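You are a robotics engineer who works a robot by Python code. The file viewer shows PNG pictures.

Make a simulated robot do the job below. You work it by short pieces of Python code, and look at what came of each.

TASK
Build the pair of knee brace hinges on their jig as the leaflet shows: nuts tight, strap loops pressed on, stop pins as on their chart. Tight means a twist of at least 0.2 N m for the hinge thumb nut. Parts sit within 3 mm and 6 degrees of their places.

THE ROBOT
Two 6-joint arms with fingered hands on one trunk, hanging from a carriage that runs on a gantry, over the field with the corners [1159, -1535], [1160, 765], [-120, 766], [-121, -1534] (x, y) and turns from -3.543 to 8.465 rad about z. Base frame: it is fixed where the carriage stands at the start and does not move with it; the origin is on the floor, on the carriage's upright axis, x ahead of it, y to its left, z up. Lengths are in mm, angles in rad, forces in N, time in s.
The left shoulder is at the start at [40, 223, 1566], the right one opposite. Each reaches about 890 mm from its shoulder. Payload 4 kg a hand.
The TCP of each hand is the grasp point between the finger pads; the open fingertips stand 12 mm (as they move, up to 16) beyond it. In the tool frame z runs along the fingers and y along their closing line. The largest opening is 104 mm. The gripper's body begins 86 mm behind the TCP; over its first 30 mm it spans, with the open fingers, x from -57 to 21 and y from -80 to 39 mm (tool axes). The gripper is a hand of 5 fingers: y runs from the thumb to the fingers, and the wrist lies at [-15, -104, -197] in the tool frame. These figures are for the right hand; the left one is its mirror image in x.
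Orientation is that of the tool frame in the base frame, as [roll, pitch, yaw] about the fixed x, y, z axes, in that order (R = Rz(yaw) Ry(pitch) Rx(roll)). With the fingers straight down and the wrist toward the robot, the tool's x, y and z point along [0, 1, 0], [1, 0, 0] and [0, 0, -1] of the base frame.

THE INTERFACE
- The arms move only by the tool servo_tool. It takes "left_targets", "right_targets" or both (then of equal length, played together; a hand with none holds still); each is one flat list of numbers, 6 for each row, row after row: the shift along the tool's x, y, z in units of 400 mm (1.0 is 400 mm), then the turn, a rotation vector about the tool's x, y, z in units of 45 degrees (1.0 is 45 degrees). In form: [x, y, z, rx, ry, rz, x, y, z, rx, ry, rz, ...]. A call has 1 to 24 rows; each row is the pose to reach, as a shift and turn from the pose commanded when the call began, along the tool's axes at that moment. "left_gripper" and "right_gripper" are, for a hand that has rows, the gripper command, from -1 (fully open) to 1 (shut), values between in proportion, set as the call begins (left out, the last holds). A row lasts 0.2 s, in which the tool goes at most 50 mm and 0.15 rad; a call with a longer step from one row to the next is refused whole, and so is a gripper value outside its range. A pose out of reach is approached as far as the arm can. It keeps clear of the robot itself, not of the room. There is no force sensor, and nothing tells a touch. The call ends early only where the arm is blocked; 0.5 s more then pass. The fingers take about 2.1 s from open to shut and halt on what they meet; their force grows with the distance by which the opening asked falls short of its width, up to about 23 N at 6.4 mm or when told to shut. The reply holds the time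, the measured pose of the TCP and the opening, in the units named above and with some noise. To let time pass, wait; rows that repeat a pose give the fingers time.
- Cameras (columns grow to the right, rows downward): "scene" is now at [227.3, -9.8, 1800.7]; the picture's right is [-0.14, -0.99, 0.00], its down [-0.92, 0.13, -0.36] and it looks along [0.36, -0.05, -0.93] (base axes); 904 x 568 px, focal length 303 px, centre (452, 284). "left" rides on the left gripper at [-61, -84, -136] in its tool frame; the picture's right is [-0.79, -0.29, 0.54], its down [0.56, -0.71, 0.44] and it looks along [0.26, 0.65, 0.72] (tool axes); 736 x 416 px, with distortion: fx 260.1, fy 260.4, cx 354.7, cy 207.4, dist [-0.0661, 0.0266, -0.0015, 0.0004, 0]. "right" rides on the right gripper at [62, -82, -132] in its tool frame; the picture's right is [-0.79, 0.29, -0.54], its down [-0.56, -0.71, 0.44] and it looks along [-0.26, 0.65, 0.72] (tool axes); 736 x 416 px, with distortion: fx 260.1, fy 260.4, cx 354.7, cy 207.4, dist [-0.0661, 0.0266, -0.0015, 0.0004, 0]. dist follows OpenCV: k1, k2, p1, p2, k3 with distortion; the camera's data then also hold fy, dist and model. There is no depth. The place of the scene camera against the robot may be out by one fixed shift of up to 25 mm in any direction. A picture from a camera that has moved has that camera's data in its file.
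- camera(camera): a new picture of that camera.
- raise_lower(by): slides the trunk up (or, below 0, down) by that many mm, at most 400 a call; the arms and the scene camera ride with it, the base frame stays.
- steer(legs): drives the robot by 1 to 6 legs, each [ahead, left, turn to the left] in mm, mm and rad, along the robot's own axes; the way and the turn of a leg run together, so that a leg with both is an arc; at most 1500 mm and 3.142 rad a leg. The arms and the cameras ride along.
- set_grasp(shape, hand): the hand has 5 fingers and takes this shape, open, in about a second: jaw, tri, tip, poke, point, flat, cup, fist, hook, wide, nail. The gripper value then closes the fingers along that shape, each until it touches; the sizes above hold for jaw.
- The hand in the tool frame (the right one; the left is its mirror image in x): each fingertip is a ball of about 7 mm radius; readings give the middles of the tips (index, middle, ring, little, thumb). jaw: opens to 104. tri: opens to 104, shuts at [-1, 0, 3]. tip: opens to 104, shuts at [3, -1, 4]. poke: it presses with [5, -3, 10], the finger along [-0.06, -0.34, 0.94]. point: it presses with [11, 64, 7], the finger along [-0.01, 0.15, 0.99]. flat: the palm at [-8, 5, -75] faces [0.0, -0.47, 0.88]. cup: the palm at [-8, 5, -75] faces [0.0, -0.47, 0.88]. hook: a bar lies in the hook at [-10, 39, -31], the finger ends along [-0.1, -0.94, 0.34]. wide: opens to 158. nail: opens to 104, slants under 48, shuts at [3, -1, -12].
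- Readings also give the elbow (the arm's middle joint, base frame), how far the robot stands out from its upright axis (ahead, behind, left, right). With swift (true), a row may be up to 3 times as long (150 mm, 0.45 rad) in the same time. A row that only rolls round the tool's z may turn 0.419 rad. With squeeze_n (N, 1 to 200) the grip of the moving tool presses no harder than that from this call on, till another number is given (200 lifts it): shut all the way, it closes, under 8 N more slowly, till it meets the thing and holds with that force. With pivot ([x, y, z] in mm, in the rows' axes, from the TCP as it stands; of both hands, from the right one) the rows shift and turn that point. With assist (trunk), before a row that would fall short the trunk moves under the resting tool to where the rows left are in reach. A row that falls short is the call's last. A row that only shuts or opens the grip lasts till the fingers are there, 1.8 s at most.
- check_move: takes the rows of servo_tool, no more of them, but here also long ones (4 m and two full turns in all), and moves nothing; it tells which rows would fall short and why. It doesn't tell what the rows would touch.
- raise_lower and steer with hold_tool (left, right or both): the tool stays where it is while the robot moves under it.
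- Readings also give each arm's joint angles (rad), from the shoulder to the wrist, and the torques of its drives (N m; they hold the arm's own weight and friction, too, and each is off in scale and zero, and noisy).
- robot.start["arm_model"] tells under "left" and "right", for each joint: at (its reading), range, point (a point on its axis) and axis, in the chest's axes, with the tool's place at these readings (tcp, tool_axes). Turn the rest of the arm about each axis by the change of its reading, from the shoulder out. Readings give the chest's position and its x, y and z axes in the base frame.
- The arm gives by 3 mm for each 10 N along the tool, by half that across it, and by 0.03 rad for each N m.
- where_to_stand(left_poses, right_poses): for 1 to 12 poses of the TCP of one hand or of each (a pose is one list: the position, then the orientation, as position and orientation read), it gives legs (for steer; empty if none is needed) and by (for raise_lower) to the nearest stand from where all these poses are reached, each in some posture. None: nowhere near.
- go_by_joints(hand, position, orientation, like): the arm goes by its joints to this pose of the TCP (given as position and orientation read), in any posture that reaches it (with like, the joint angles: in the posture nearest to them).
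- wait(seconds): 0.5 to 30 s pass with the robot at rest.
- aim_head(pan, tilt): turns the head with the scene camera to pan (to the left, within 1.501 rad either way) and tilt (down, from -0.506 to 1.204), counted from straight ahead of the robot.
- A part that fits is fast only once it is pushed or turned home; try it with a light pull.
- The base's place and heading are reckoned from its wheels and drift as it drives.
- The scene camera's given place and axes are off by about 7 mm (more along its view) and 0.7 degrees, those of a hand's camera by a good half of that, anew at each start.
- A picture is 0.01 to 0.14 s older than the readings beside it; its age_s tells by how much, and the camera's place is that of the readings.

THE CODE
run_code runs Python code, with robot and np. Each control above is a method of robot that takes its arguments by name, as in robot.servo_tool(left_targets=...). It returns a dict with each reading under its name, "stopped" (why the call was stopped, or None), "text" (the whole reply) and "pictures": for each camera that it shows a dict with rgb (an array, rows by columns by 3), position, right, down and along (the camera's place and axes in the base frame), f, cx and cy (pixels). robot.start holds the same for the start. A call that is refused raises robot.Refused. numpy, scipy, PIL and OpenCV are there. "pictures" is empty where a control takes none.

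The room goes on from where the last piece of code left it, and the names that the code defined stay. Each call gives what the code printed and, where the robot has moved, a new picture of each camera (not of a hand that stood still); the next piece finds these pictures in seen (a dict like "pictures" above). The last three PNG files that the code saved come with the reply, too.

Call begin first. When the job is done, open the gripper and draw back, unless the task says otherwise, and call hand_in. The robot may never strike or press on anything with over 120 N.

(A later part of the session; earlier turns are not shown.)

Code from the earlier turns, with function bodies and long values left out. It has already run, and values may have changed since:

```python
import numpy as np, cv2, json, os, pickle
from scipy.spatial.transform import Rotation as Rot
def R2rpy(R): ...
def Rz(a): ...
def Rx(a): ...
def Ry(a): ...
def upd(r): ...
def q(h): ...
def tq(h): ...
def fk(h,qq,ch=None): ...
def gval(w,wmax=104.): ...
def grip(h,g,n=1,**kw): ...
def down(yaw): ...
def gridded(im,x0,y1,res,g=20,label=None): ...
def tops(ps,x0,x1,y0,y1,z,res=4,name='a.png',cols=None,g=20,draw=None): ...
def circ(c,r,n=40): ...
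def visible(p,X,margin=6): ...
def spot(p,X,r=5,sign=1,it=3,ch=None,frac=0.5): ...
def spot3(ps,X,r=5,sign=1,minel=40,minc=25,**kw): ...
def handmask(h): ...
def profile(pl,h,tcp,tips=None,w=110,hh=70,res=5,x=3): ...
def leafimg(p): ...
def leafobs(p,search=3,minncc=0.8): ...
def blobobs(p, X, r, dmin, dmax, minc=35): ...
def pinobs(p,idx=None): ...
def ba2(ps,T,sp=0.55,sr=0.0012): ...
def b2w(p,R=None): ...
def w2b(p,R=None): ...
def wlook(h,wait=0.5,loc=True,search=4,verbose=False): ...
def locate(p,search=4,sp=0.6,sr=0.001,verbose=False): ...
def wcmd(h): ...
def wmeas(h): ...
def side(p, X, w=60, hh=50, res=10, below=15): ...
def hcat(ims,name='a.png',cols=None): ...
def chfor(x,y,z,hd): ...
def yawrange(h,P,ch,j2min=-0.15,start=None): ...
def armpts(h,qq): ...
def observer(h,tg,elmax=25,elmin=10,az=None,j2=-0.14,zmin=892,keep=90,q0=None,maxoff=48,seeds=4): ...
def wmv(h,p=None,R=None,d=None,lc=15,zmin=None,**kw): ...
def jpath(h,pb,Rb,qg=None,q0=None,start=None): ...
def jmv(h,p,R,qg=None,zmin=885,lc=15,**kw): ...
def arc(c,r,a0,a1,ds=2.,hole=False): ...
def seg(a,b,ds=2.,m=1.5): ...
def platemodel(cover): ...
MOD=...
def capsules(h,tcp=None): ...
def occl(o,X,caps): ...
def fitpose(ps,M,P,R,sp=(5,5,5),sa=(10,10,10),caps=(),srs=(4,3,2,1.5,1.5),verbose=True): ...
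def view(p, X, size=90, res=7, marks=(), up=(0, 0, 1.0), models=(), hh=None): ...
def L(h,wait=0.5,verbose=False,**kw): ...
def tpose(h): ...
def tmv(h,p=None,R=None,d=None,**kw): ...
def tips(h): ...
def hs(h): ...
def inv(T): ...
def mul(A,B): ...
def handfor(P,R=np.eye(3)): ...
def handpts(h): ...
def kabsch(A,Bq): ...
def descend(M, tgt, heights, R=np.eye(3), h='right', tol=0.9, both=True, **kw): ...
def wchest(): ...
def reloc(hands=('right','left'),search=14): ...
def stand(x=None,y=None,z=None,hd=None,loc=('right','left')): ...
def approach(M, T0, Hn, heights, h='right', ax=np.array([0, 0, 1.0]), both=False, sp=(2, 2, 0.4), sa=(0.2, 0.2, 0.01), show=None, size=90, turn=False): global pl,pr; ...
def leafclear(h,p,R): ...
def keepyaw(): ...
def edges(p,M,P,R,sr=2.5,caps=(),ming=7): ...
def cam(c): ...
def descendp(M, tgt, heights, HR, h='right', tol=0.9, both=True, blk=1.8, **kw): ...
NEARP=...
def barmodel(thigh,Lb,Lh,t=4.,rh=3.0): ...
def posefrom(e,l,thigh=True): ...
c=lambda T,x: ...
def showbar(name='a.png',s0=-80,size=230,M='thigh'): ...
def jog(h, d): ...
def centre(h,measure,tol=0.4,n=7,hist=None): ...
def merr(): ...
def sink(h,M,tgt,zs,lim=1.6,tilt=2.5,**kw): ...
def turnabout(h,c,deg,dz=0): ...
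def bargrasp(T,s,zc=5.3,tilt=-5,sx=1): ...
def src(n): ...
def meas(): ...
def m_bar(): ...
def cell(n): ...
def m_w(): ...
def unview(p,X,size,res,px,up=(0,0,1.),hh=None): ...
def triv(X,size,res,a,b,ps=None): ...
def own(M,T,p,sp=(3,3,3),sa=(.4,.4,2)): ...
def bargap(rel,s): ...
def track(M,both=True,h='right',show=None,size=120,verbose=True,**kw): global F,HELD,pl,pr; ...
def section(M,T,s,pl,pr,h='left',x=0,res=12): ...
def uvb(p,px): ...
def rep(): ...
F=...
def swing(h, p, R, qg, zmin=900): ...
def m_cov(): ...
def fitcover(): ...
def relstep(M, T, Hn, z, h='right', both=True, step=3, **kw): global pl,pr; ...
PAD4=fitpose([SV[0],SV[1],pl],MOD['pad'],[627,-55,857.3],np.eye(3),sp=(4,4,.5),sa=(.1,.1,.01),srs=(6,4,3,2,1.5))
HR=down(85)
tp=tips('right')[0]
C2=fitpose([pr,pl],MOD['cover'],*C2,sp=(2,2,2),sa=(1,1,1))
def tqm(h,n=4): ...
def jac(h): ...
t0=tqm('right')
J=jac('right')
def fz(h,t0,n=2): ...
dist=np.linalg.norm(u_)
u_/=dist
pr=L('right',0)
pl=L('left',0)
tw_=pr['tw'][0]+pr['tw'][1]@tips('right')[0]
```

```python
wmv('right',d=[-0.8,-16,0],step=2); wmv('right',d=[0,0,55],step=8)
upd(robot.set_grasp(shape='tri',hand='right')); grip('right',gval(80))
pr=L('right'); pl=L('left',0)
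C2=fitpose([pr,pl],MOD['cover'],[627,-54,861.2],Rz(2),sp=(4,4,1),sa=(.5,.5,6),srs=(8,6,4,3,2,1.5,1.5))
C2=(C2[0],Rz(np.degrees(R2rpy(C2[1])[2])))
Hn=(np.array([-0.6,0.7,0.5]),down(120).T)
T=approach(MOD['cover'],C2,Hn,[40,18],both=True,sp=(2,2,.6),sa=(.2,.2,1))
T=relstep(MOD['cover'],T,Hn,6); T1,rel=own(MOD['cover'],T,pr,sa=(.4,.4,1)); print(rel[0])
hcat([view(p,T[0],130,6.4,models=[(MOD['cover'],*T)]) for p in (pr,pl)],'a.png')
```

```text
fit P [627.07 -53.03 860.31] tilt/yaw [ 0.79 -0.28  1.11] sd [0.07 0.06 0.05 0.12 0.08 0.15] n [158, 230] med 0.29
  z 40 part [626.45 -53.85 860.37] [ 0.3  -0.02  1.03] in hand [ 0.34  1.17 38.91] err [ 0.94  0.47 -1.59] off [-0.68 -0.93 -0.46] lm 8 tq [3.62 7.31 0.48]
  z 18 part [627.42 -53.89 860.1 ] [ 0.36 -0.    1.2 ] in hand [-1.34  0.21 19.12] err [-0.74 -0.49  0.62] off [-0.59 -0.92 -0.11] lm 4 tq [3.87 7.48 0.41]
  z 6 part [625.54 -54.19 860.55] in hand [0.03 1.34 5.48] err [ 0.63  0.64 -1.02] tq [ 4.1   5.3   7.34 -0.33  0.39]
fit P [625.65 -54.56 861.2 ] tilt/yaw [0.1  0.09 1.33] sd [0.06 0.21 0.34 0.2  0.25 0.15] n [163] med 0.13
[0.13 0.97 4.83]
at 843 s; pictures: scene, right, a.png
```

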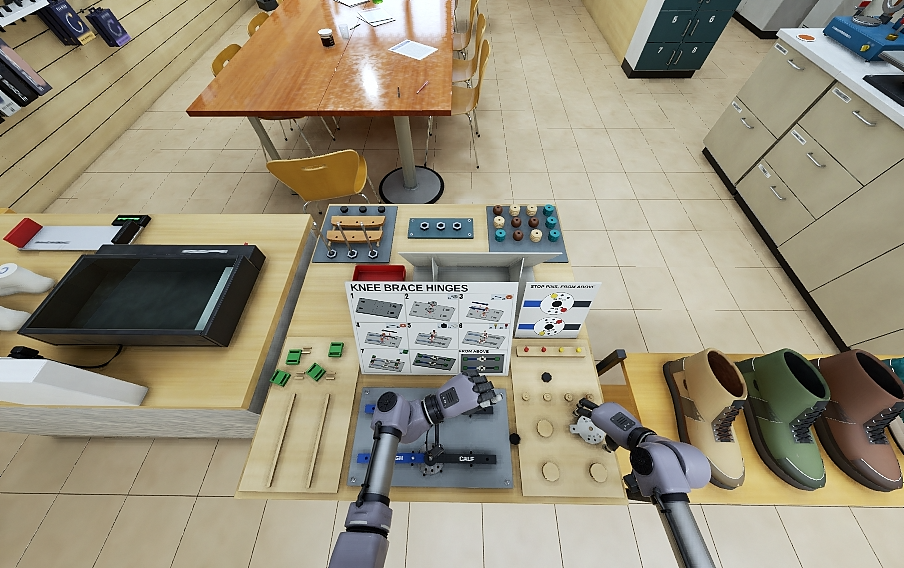

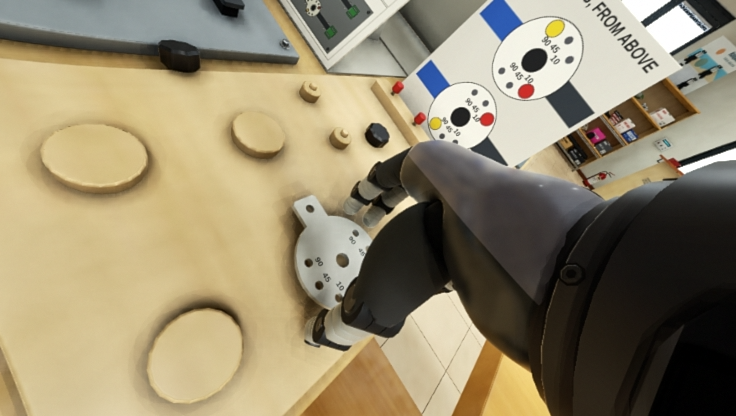

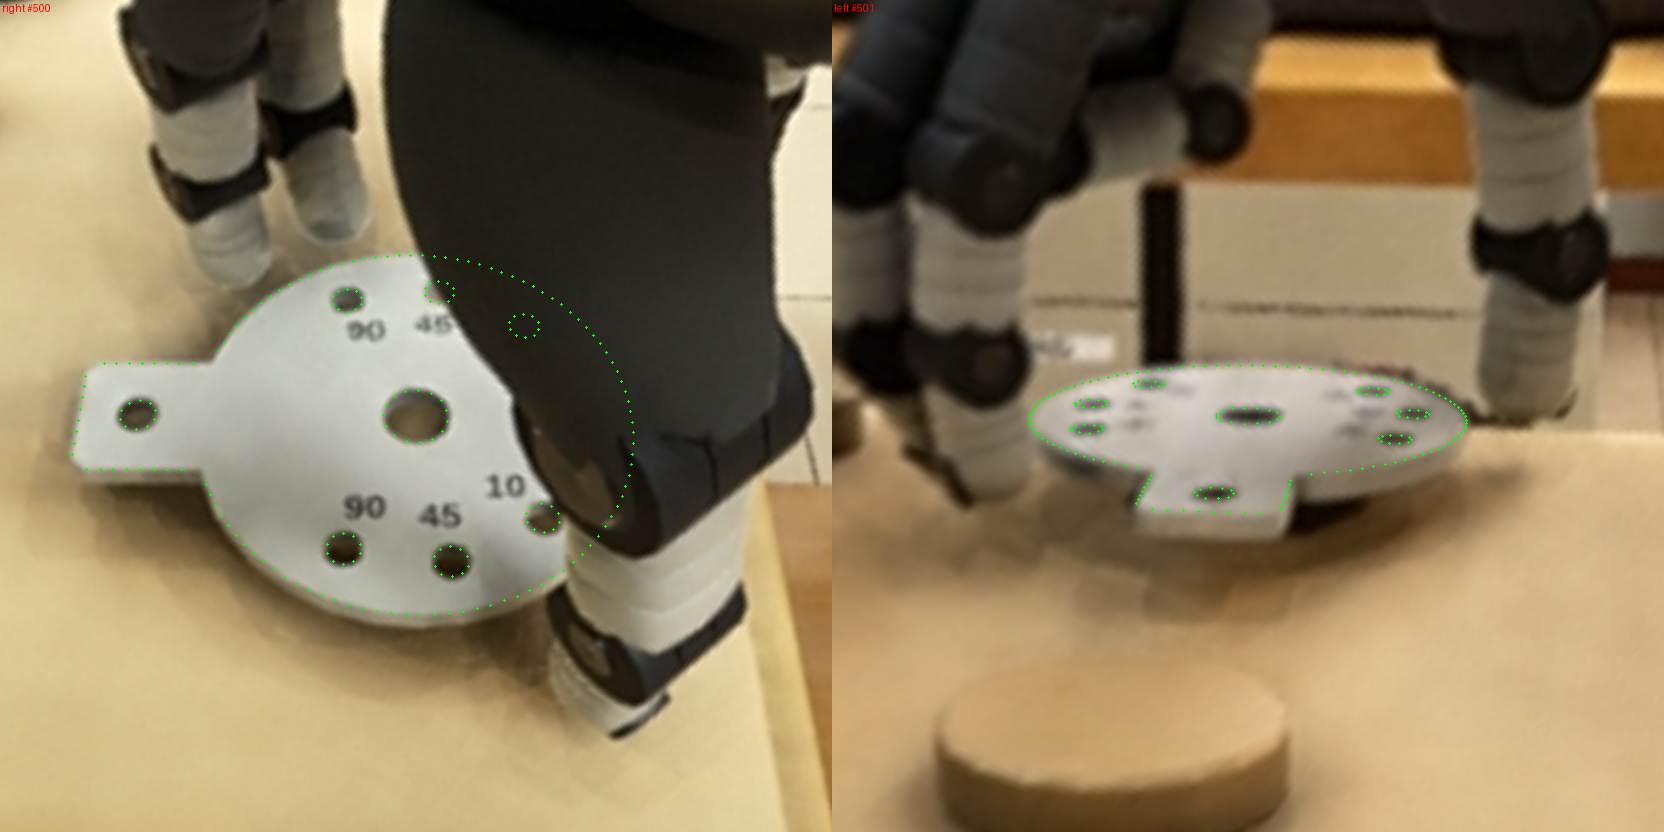

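```python
for k in range(3):
    wmv('right',d=[0,0,-(rel[0][2]-0.5)] if abs(rel[0][2]-.5)>1.2 else [0,0,-1.25*np.sign(rel[0][2]-.5)],step=2); pr=L('right',0.5); T1,rel=own(MOD['cover'],T,pr,sa=(.4,.4,1)); print(rel[0])
    if -0.4<rel[0][2]<1.1: break
if -0.4<rel[0][2]<1.1:
    HELD=rel
    grip('right',gval(70),squeeze_n=8); grip('right',gval(58),squeeze_n=8); upd(robot.wait(seconds=0.6))
    track(MOD['cover'],both=False,sa=(3,3,3))
    wmv('right',d=[0,0,8],step=2); track(MOD['cover'],sp=(3,3,3),sa=(5,5,5),srs=(6,4,3,2,1.5,1.5),show='a.png'); hs('right')
```

```text
fit P [627.33 -54.93 860.  ] tilt/yaw [0.19 0.24 1.35] sd [0.06 0.21 0.33 0.2  0.26 0.15] n [162] med 0.16
[0.54 0.32 0.32]
fit P [628.82 -55.55 858.19] tilt/yaw [-2.16  5.45 -0.67] sd [0.17 0.68 0.92 0.94 0.57 0.42] n [50] med 0.49
   held [-0.41 -0.98  2.04] off [ 0.1  -1.05 -2.16] lm [0] w 55.1 tq [ 4.24  5.52  7.36 -0.34  0.42 -0.1 ]
fit P [627.43 -56.47 870.61] tilt/yaw [-4.8   3.37 -3.81] sd [0.14 0.15 0.08 0.22 0.13 0.24] n [51, 144] med 0.62
   held [ 0.19 -2.67 -0.84] off [-1.64 -0.22 -0.61] lm [2, 0] w 56.7 tq [ 4.28  5.16  7.23 -0.32  0.44 -0.06]
right t 848.8 meas-cmd [-2.2  -0.34 -0.06] [ 0.11  0.17 -0.01] w 56.7 tq [ 4.28  5.16  7.23 -0.32  0.44 -0.06] tips [[9.2, 36.6, 4.0], [-10.7, 34.1, 3.3], [-0.6, -36.3, 3.0]]
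at 849 s; pictures: scene, right, a.png
```

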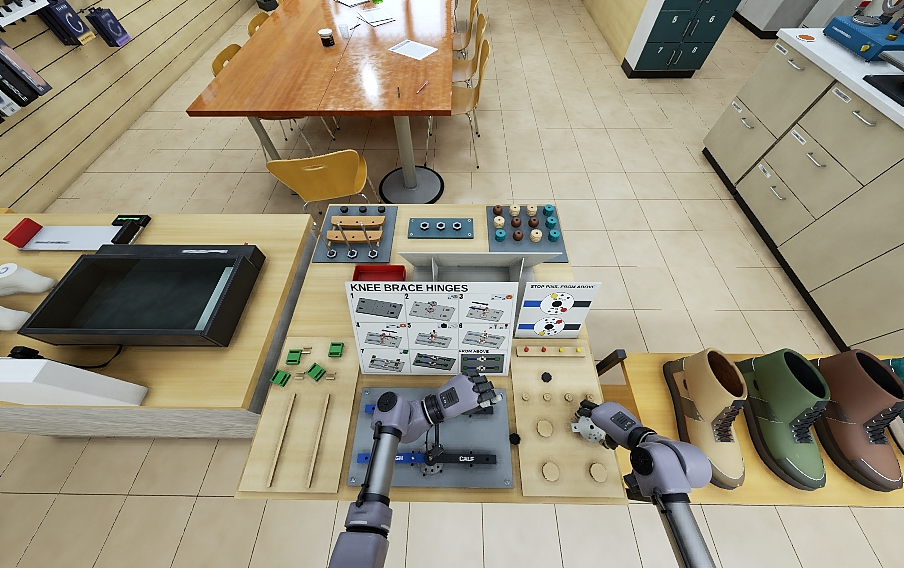

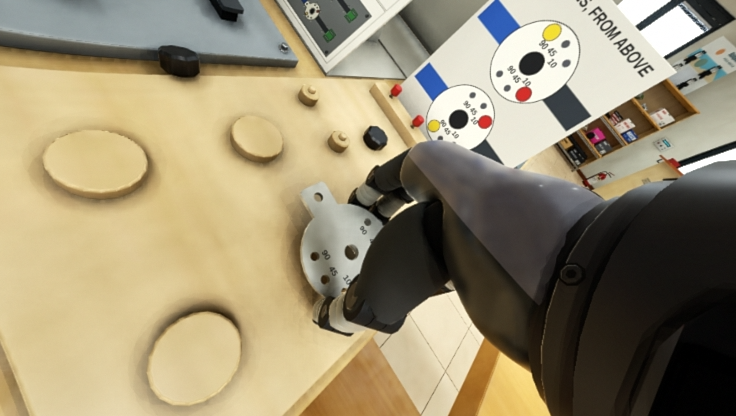

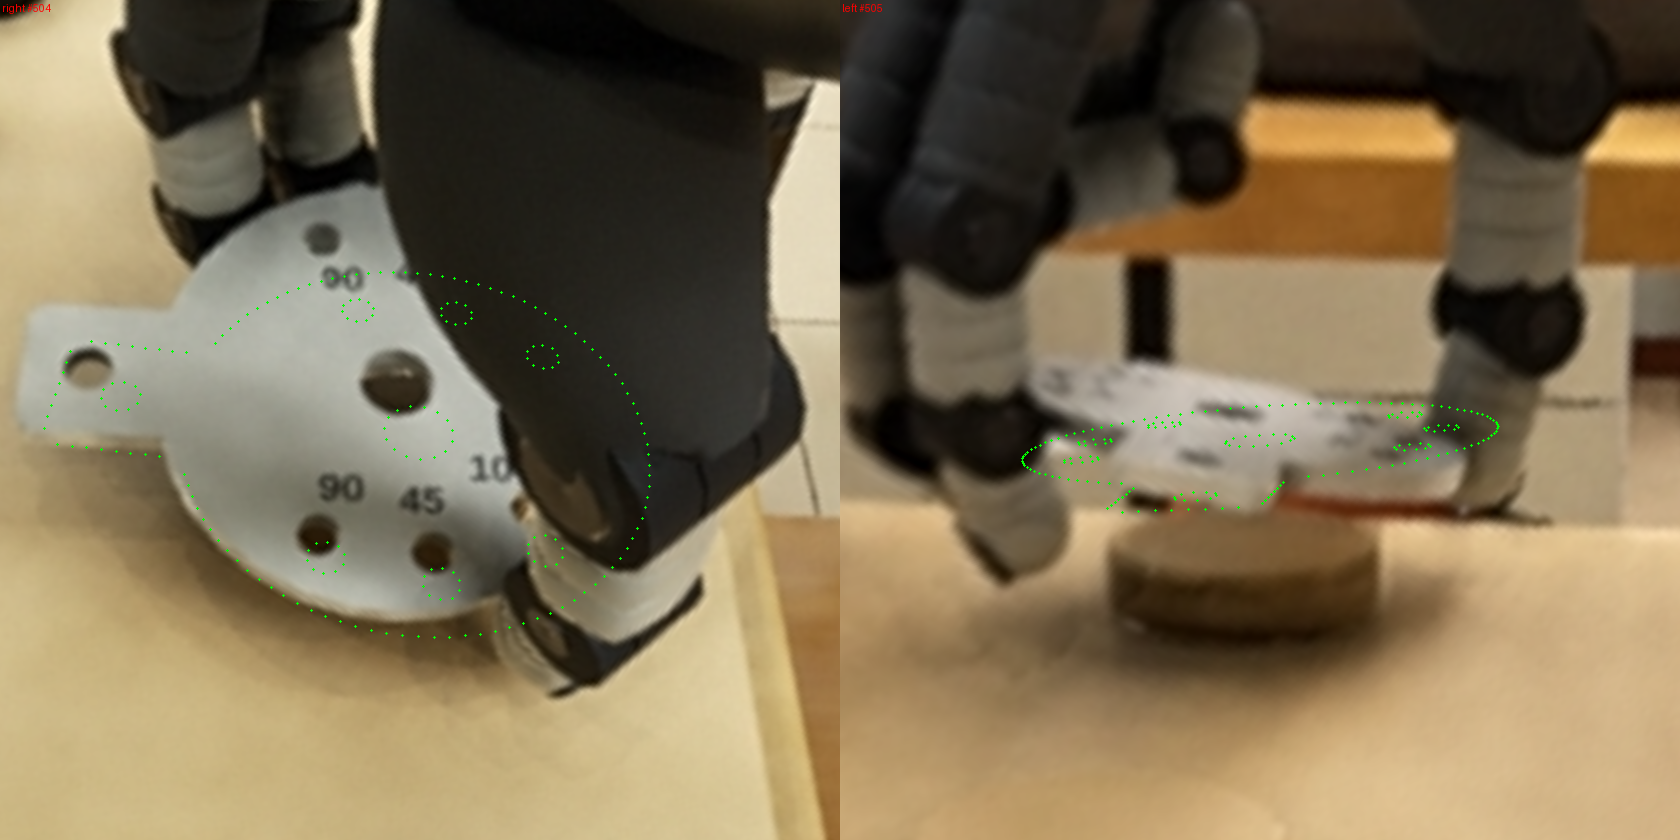

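```python
wmv('right',d=[0,0,-9.5],step=2)
for w_ in (62,66,72,80): grip('right',gval(w_),n=3)
pr=L('right',1.0); pl=L('left',0)
T=fitpose([pr,pl],MOD['cover'],[626,-53,860.5],Rz(1),sp=(4,4,1),sa=(1,1,6),srs=(8,6,4,3,2,1.5,1.5)); T1,rel=own(MOD['cover'],T,pr,sa=(.4,.4,1)); print(rel[0],np.degrees(R2rpy(rel[1])))
hcat([view(p,T[0],130,6.4,models=[(MOD['cover'],*T)]) for p in (pr,pl)],'a.png')
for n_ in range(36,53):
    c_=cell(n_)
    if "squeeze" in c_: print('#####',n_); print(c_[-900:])
```

```text
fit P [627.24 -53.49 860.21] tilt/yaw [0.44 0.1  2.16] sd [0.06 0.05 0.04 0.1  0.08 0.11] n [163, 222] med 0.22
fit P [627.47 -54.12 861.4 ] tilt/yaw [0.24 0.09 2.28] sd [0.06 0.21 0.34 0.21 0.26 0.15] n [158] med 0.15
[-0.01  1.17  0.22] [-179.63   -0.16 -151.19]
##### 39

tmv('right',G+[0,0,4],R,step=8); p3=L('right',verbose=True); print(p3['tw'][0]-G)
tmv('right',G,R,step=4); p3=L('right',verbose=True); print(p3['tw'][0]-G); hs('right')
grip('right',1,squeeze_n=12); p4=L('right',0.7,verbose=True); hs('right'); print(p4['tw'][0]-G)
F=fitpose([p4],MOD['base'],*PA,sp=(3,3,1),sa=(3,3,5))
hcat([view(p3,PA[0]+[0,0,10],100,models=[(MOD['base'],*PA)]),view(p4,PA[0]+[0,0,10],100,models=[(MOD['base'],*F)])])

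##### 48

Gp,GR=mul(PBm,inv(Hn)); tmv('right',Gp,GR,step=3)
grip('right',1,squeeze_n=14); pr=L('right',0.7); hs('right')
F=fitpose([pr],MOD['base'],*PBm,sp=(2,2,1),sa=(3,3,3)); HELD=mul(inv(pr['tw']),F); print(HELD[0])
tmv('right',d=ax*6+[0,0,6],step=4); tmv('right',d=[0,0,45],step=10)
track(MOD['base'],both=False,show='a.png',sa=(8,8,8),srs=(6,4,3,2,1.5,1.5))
at 855 s; pictures: scene, right, a.png
```

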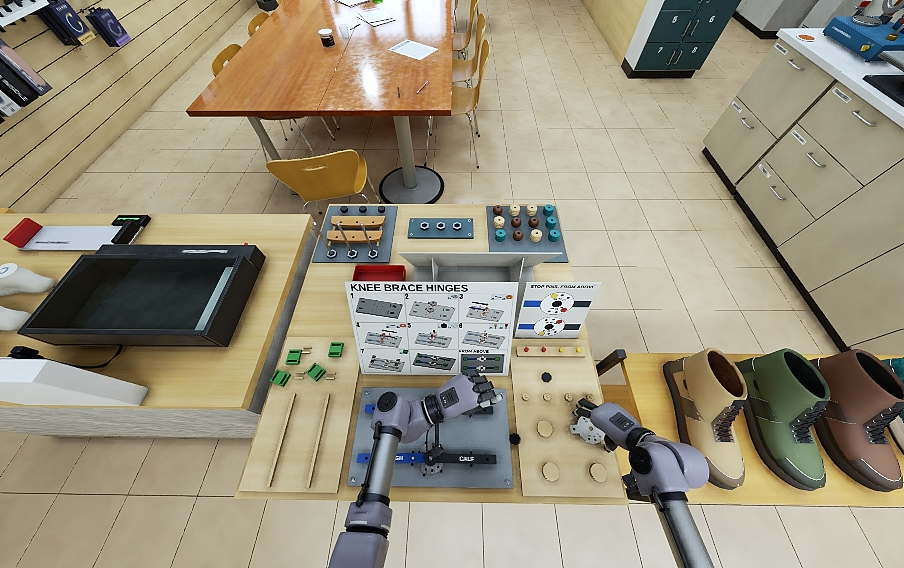

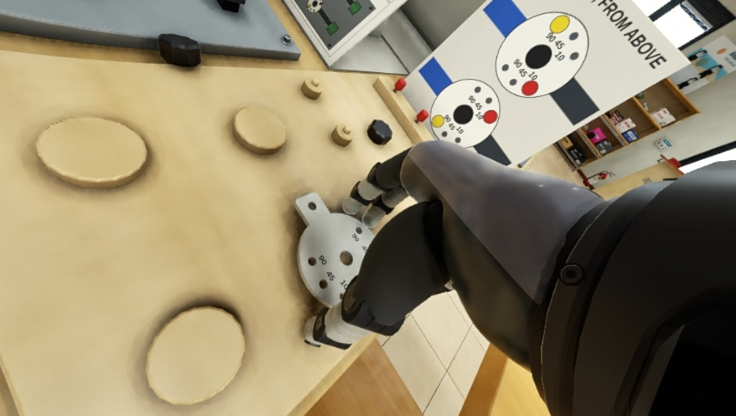

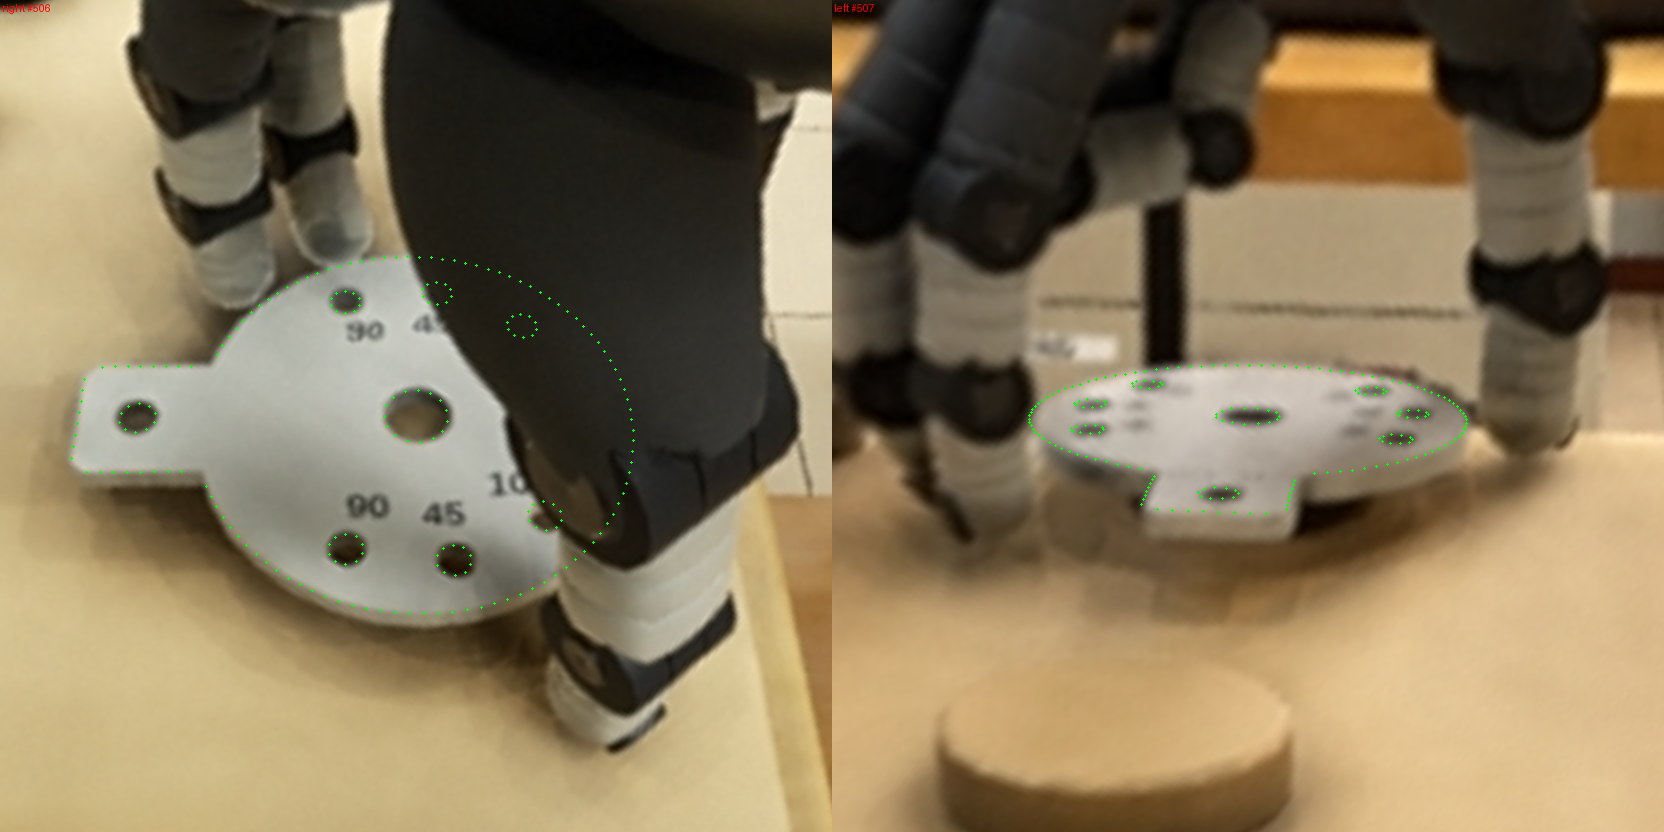

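```python
p_,R_=wcmd('right'); wmv('right',p_+[0,0,4],R_@Rx(-1.3),step=2); pr=L('right',0.5); T1,rel=own(MOD['cover'],T,pr,sa=(.4,.4,1)); print(rel[0],np.degrees(R2rpy(rel[1])))
for k in range(4):
    dz=-(rel[0][2]-1.2)
    if abs(dz)<1.2: wmv('right',d=[0,0,2.5]); dz-=2.5
    wmv('right',d=[0,0,dz],step=2); pr=L('right',0.5); T1,rel=own(MOD['cover'],T,pr,sa=(.4,.4,1)); print(rel[0],'finger/thumb side',[(rel[0]+rel[1]@(rel[1].T@[0,y_,0]*[1,1,0]))[2] for y_ in (34,-34)])
    if 0.7<rel[0][2]<1.7: break
if 0.7<rel[0][2]<1.7:
    HELD=rel
    grip('right',gval(70),squeeze_n=5); grip('right',gval(58),squeeze_n=5); upd(robot.wait(seconds=0.6))
    track(MOD['cover'],both=False,sa=(3,3,3))
    wmv('right',d=[0,0,8],step=2); track(MOD['cover'],sp=(3,3,3),sa=(5,5,5),srs=(6,4,3,2,1.5,1.5),show='a.png'); hs('right')
```

```text
fit P [626.86 -53.99 861.57] tilt/yaw [0.18 0.11 2.18] sd [0.07 0.23 0.36 0.2  0.27 0.16] n [162] med 0.16
[-0.67  0.84  3.7 ] [ 179.6     0.27 -151.12]
fit P [626.67 -53.58 860.99] tilt/yaw [0.17 0.24 2.3 ] sd [0.07 0.23 0.35 0.21 0.26 0.16] n [159] med 0.15
[-1.17  1.9   1.15] finger/thumb side [np.float64(1.4223934734034431), np.float64(0.882875780218657)]
fit P [627.65 -55.48 861.64] tilt/yaw [ 0.45 -0.53  1.8 ] sd [0.07 0.31 0.48 0.33 0.38 0.2 ] n [126] med 0.16
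   held [-0.94 -0.18  0.47] off [-1.1  -1.95 -0.26] lm [0] w 63.4 tq [ 4.19  5.61  7.14 -0.34  0.45 -0.08]
fit P [627.18 -54.05 868.65] tilt/yaw [ 0.95 -1.18  1.51] sd [0.06 0.07 0.05 0.15 0.09 0.13] n [120, 177] med 0.25
   held [-0.93  0.21  1.43] off [-1.35 -0.85 -0.3 ] lm [4, 0] w 63.4 tq [ 4.43  5.9   7.36 -0.34  0.43 -0.06]
right t 862.5 meas-cmd [-1.4  -0.95 -0.66] [-0.44  0.04 -0.07] w 63.4 tq [ 4.43  5.9   7.36 -0.34  0.43 -0.06] tips [[8.7, 37.6, 3.9], [-9.6, 37.7, 4.3], [1.1, -39.9, 3.4]]
at 863 s; pictures: scene, right, a.png
```

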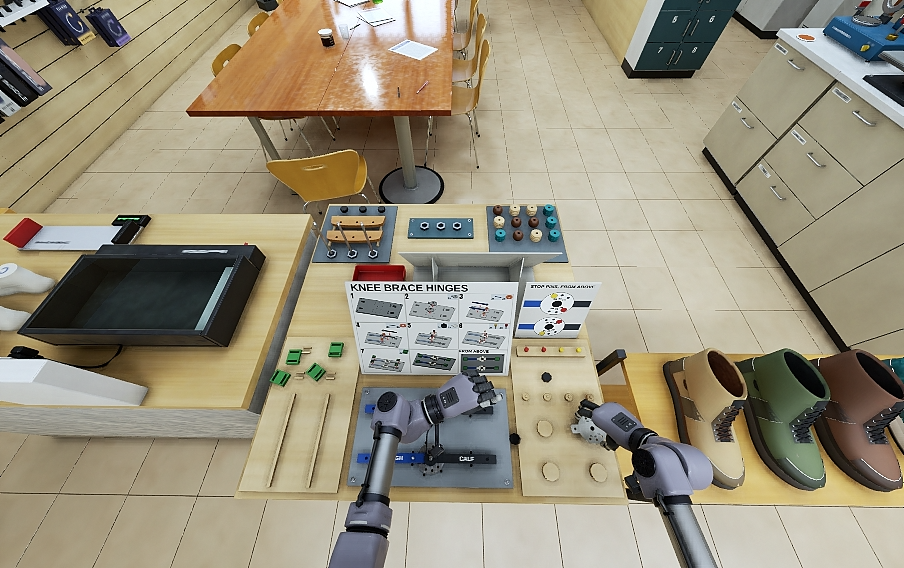

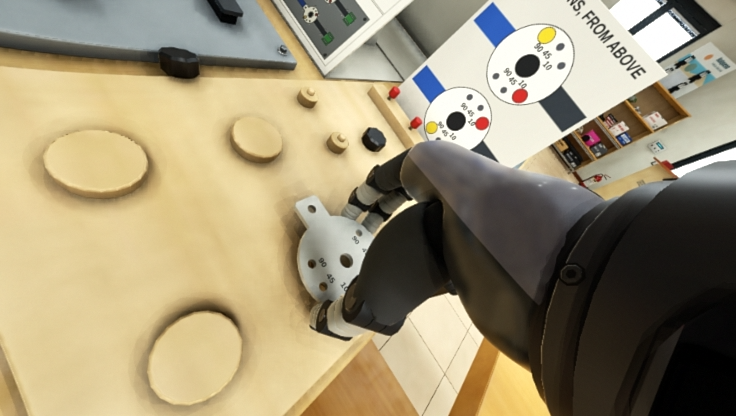

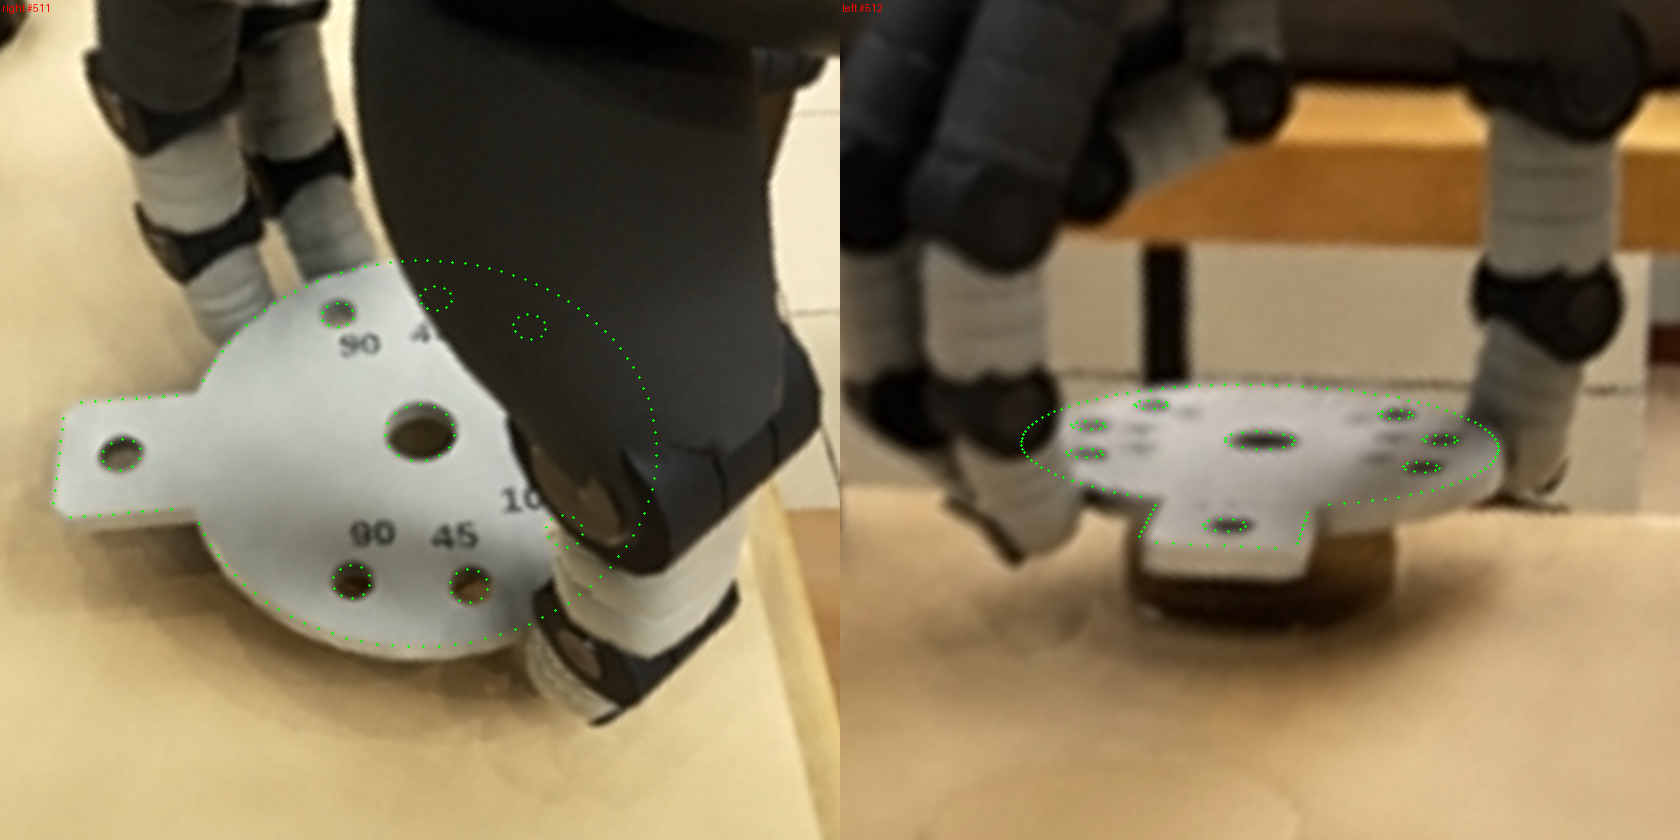

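```python
wmv('right',d=[0,0,33],step=8)
stand(27,-490,1490)
oLn=observer('left',(220,-125,870),zmin=900,maxoff=42,az=(27,3),q0=q('left'),seeds=1,elmax=24)
jmv('left',*oLn,zmin=890)
tgt=np.array([219.6,-124.9,872.5]); ty=-0.3
track(MOD['cover'],both=False,sp=(3,3,3),sa=(4,4,4))
tmv('right',*handfor(tgt+[0,0,28],Rz(ty)),step=15)
track(MOD['cover'],sp=(3,3,3),sa=(4,4,4),srs=(6,4,3,2,1.5,1.5))
B=fitpose([pr,pl],MOD['base'],*NEARP,sp=(1,1,.3),sa=(.2,.2,1))
hcat([view(p,tgt+[-8,0,12],110,7.6,models=[(MOD['cover'],*F),(MOD['base'],*B,(255,0,255))]) for p in (pr,pl)],'a.png')
```

```text
stand [  21.34 -490.64 1490.32] hd 89.86
  reloc right n 67 med 0.03 dp [ 1.25  0.63 -0.35] [ 0.12 -0.05  0.  ]
  WB yaw -0.05 shift at the jig [ 0.6   0.9  -0.43] chest [  22.6  -490.01 1489.97]
observer left p [ 71.13 -86.85 969.36] d 270 px 586 266 el 18 az 24 cost 200 zmin 900 x range -212.0 96.0 q [-0.16 -0.14  0.    1.41  1.84 -1.01 -2.1 ]
fit P [ 343.41 -127.7   902.79] tilt/yaw [-0.26  0.25  1.61] sd [0.08 0.33 0.51 0.37 0.42 0.24] n [119] med 0.23
   held [-0.84 -0.41  0.49] off [ 0.05 -0.07  0.31] lm [67] w 63.1 tq [ 4.03  5.55  7.34 -0.39  0.5  -0.08]
fit P [ 220.69 -124.35  899.51] tilt/yaw [-0.27 -0.01  0.39] sd [0.06 0.06 0.04 0.09 0.06 0.11] n [120, 207] med 0.18
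   held [-1.24 -0.75  0.14] off [ 0.62  0.6  -1.02] lm [59, 39] w 63.0 tq [ 3.79 -1.02  8.08 -0.32  0.42 -0.09]
fit P [ 220.2  -124.35  857.39] tilt/yaw [ 0.01 -0.17 -0.93] sd [0.09 0.05 0.06 0.09 0.1  0.14] n [106, 146] med 0.21
at 873 s; pictures: scene, right, left, a.png
```

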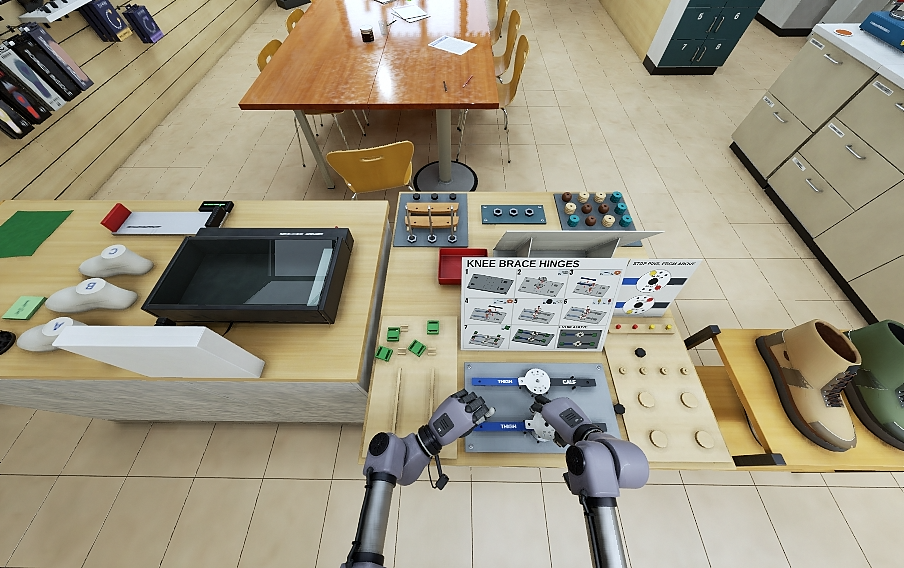

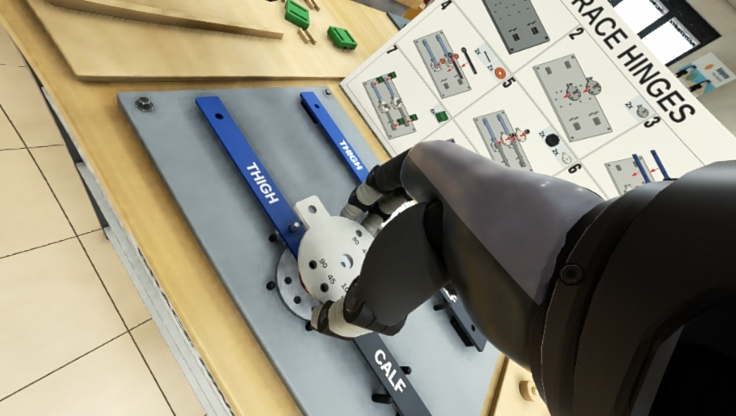

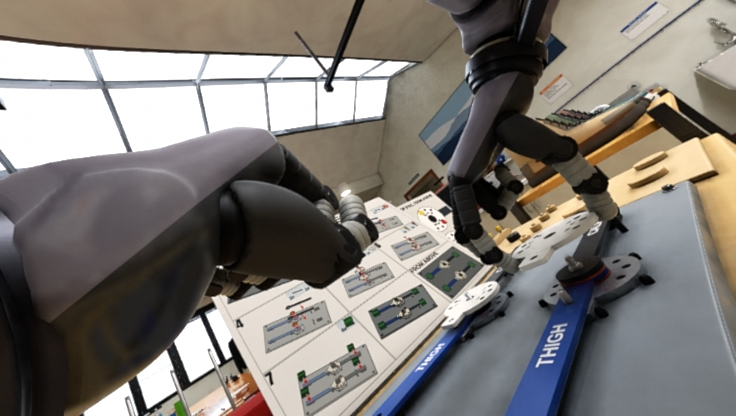

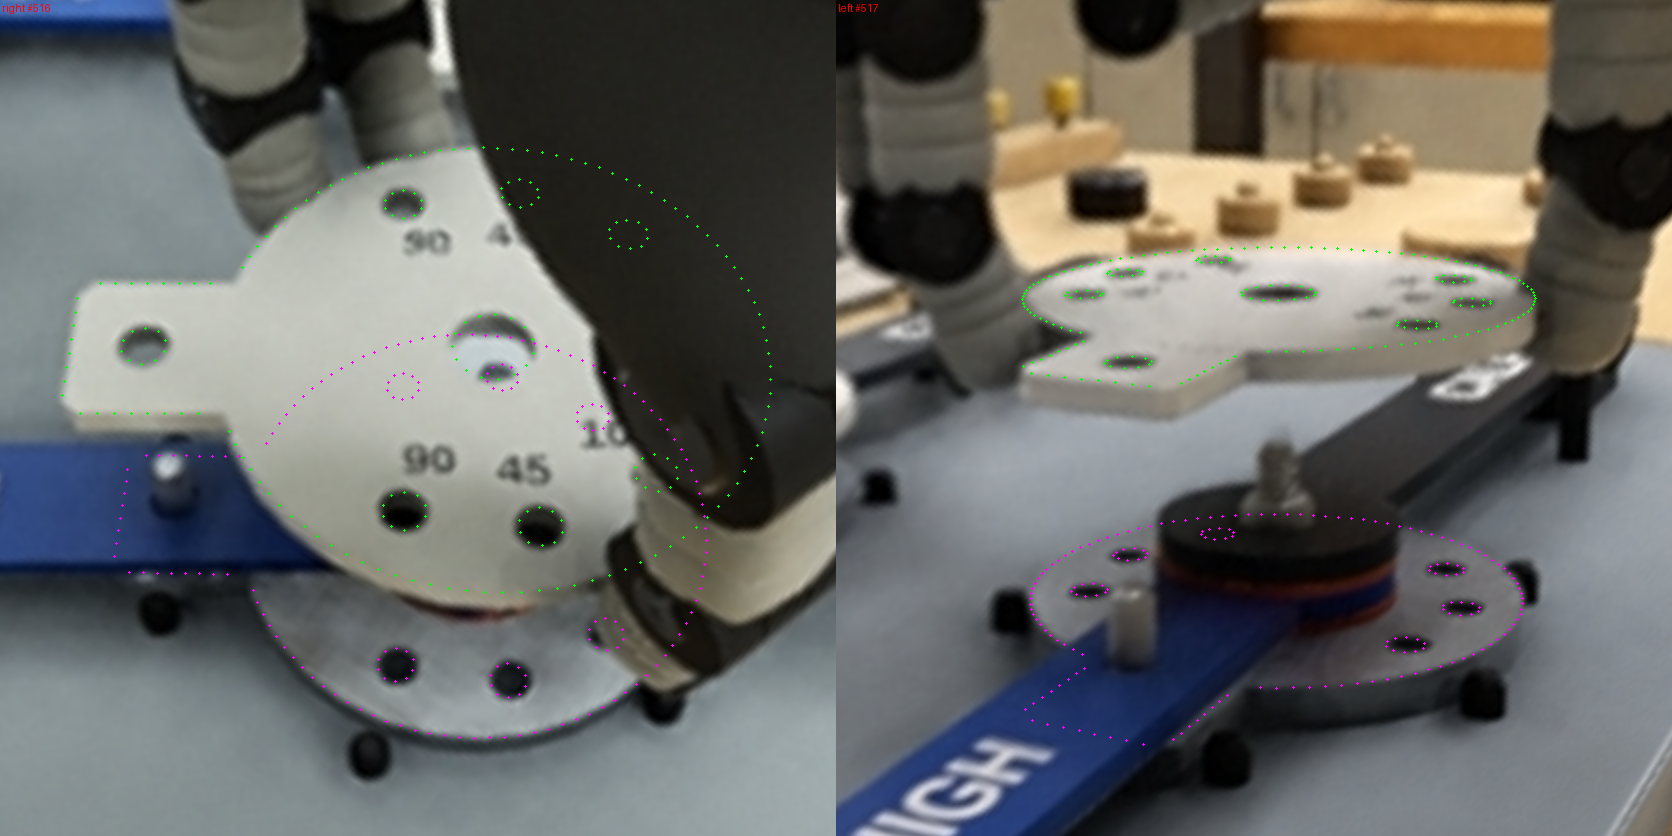

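```python
NEARP=B; tgt=np.r_[B[0][:2],872.4]; ty=-0.8
ok=fitcover(); print(ok)
if ok and abs(np.degrees(R2rpy(F[1])[2])-ty)<1.0: ok=sink('right',MOD['cover'],tgt,[4,2,0],tilt=4)
else: ok=False
if ok:
    grip('right',gval(70),n=3); grip('right',gval(80),n=3); wmv('right',d=[0,0,35],step=7)
    pr=L('right'); pl=L('left',0)
    CON=fitpose([pr,pl],MOD['cover'],*F,sp=(2,2,2),sa=(2,2,2)); F=CON
    B=fitpose([pr,pl],MOD['baserim'],*NEARP,sp=(1,1,.3),sa=(.2,.2,.3))
hcat([view(p,tgt+[-8,0,0],110,7.6,models=[(MOD['cover'],*F)]) for p in (pr,pl)],'a.png')
```

```text
centre [ 0.38 -0.49 13.88] yaw err -0.21 tilt [0.38 0.13] held [-1.09 -0.48  0.49] w 62.7
      centre [-0.57  0.26  6.58] yaw err -0.51 tilt [0.3  0.18] held [-0.84 -0.79  0.09] w 62.7
   centre 0 err [-0.58  0.41]
      centre [-0.36 -0.25  7.08] yaw err -1.23 tilt [ 1.26 -1.06] held [-0.34 -0.96  0.  ] w 62.7
   centre 1 err [-0.27  0.15]
True
at 877 s; pictures: scene, right, a.png
```

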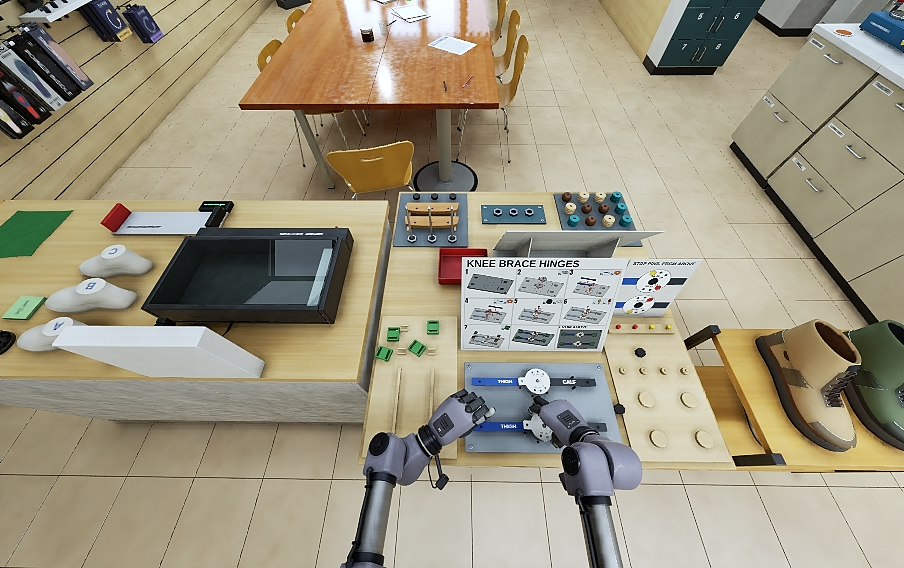

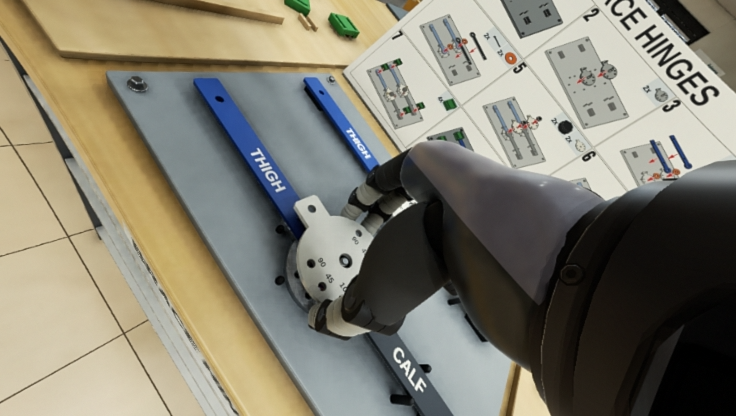

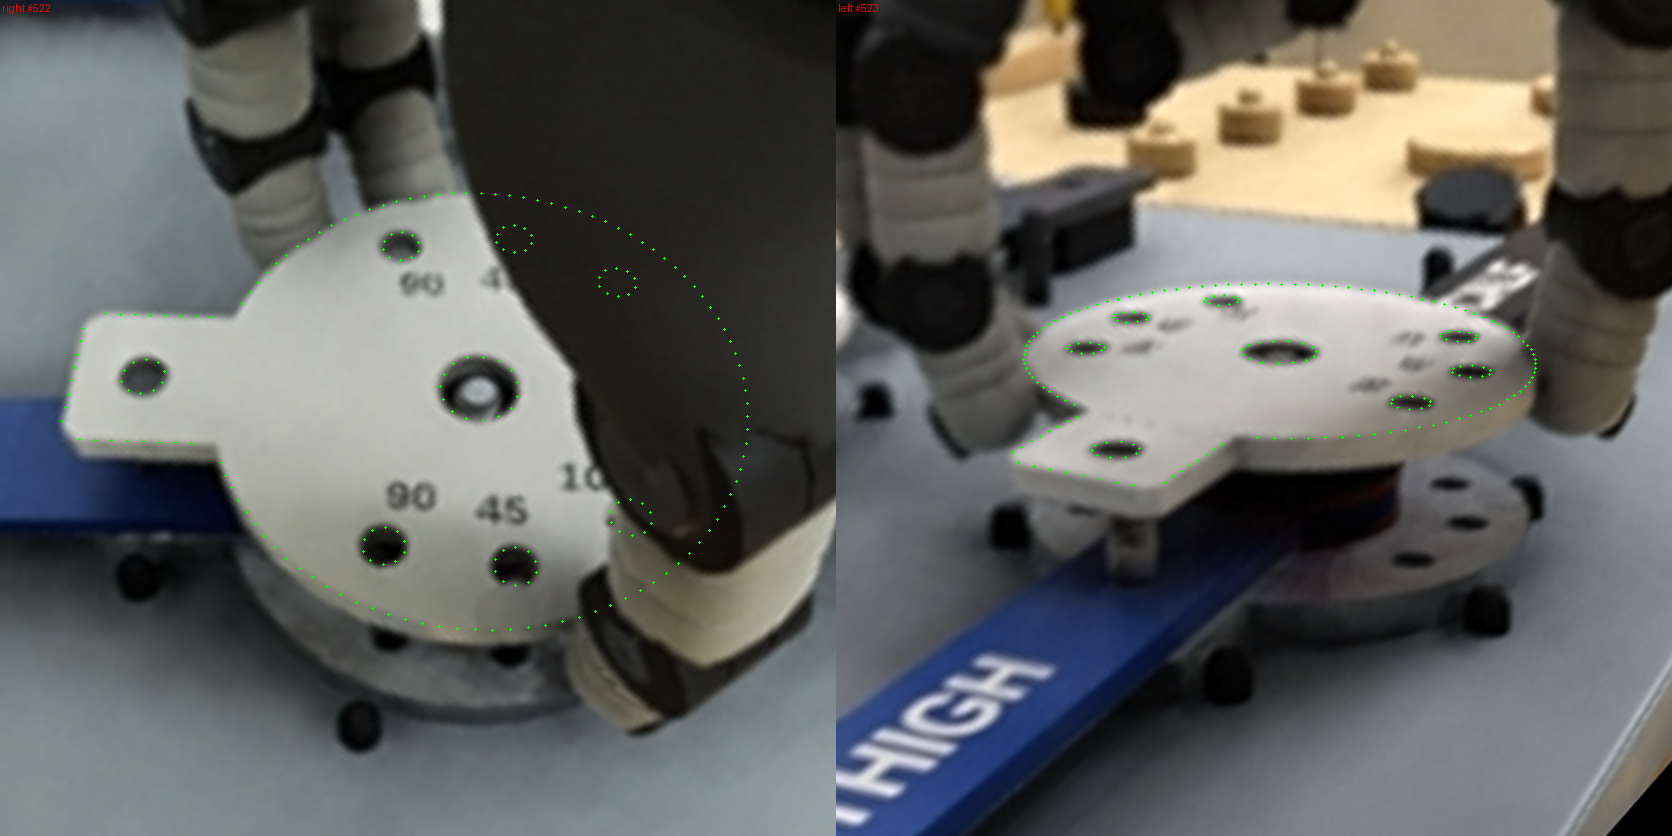

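```python
turnabout('right',F[0],1.1); ok=centre('right',m_cov,tol=0.45,n=5)
if ok and abs(np.degrees(R2rpy(F[1])[2])-ty)<1.0: ok=sink('right',MOD['cover'],tgt,[4,2,0],tilt=4)
else: ok=False
if ok:
    grip('right',gval(70),n=3); grip('right',gval(80),n=3); wmv('right',d=[0,0,35],step=7)
    pr=L('right'); pl=L('left',0)
    CON=fitpose([pr,pl],MOD['cover'],*F,sp=(2,2,2),sa=(2,2,2)); F=CON
    B=fitpose([pr,pl],MOD['baserim'],*NEARP,sp=(1,1,.3),sa=(.2,.2,.3))
hcat([view(p,tgt+[-8,0,0],110,7.6,models=[(MOD['cover'],*F)]) for p in (pr,pl)],'a.png')
```

```text
centre [-0.13  0.13  7.09] yaw err 0.72 tilt [ 1.22 -1.13] held [-0.85 -0.95 -0.12] w 63.0
   centre 0 err [-0.05  0.02]
fit P [ 221.79 -123.32  879.69] tilt/yaw [-1.99 -0.    0.14] sd [0.1  0.15 0.1  0.24 0.16 0.27] n [49, 75] med 0.57
   held [-0.61 -1.53  0.58] off [1.82 2.58 3.71] lm [65, 39] w 51.0 tq [ 2.22 -0.09  5.42 -0.35  0.05 -0.15]
   z 4 err [1.59 1.03 7.29] tilt 2.0
   HALT
at 880 s; pictures: scene, right, a.png
```

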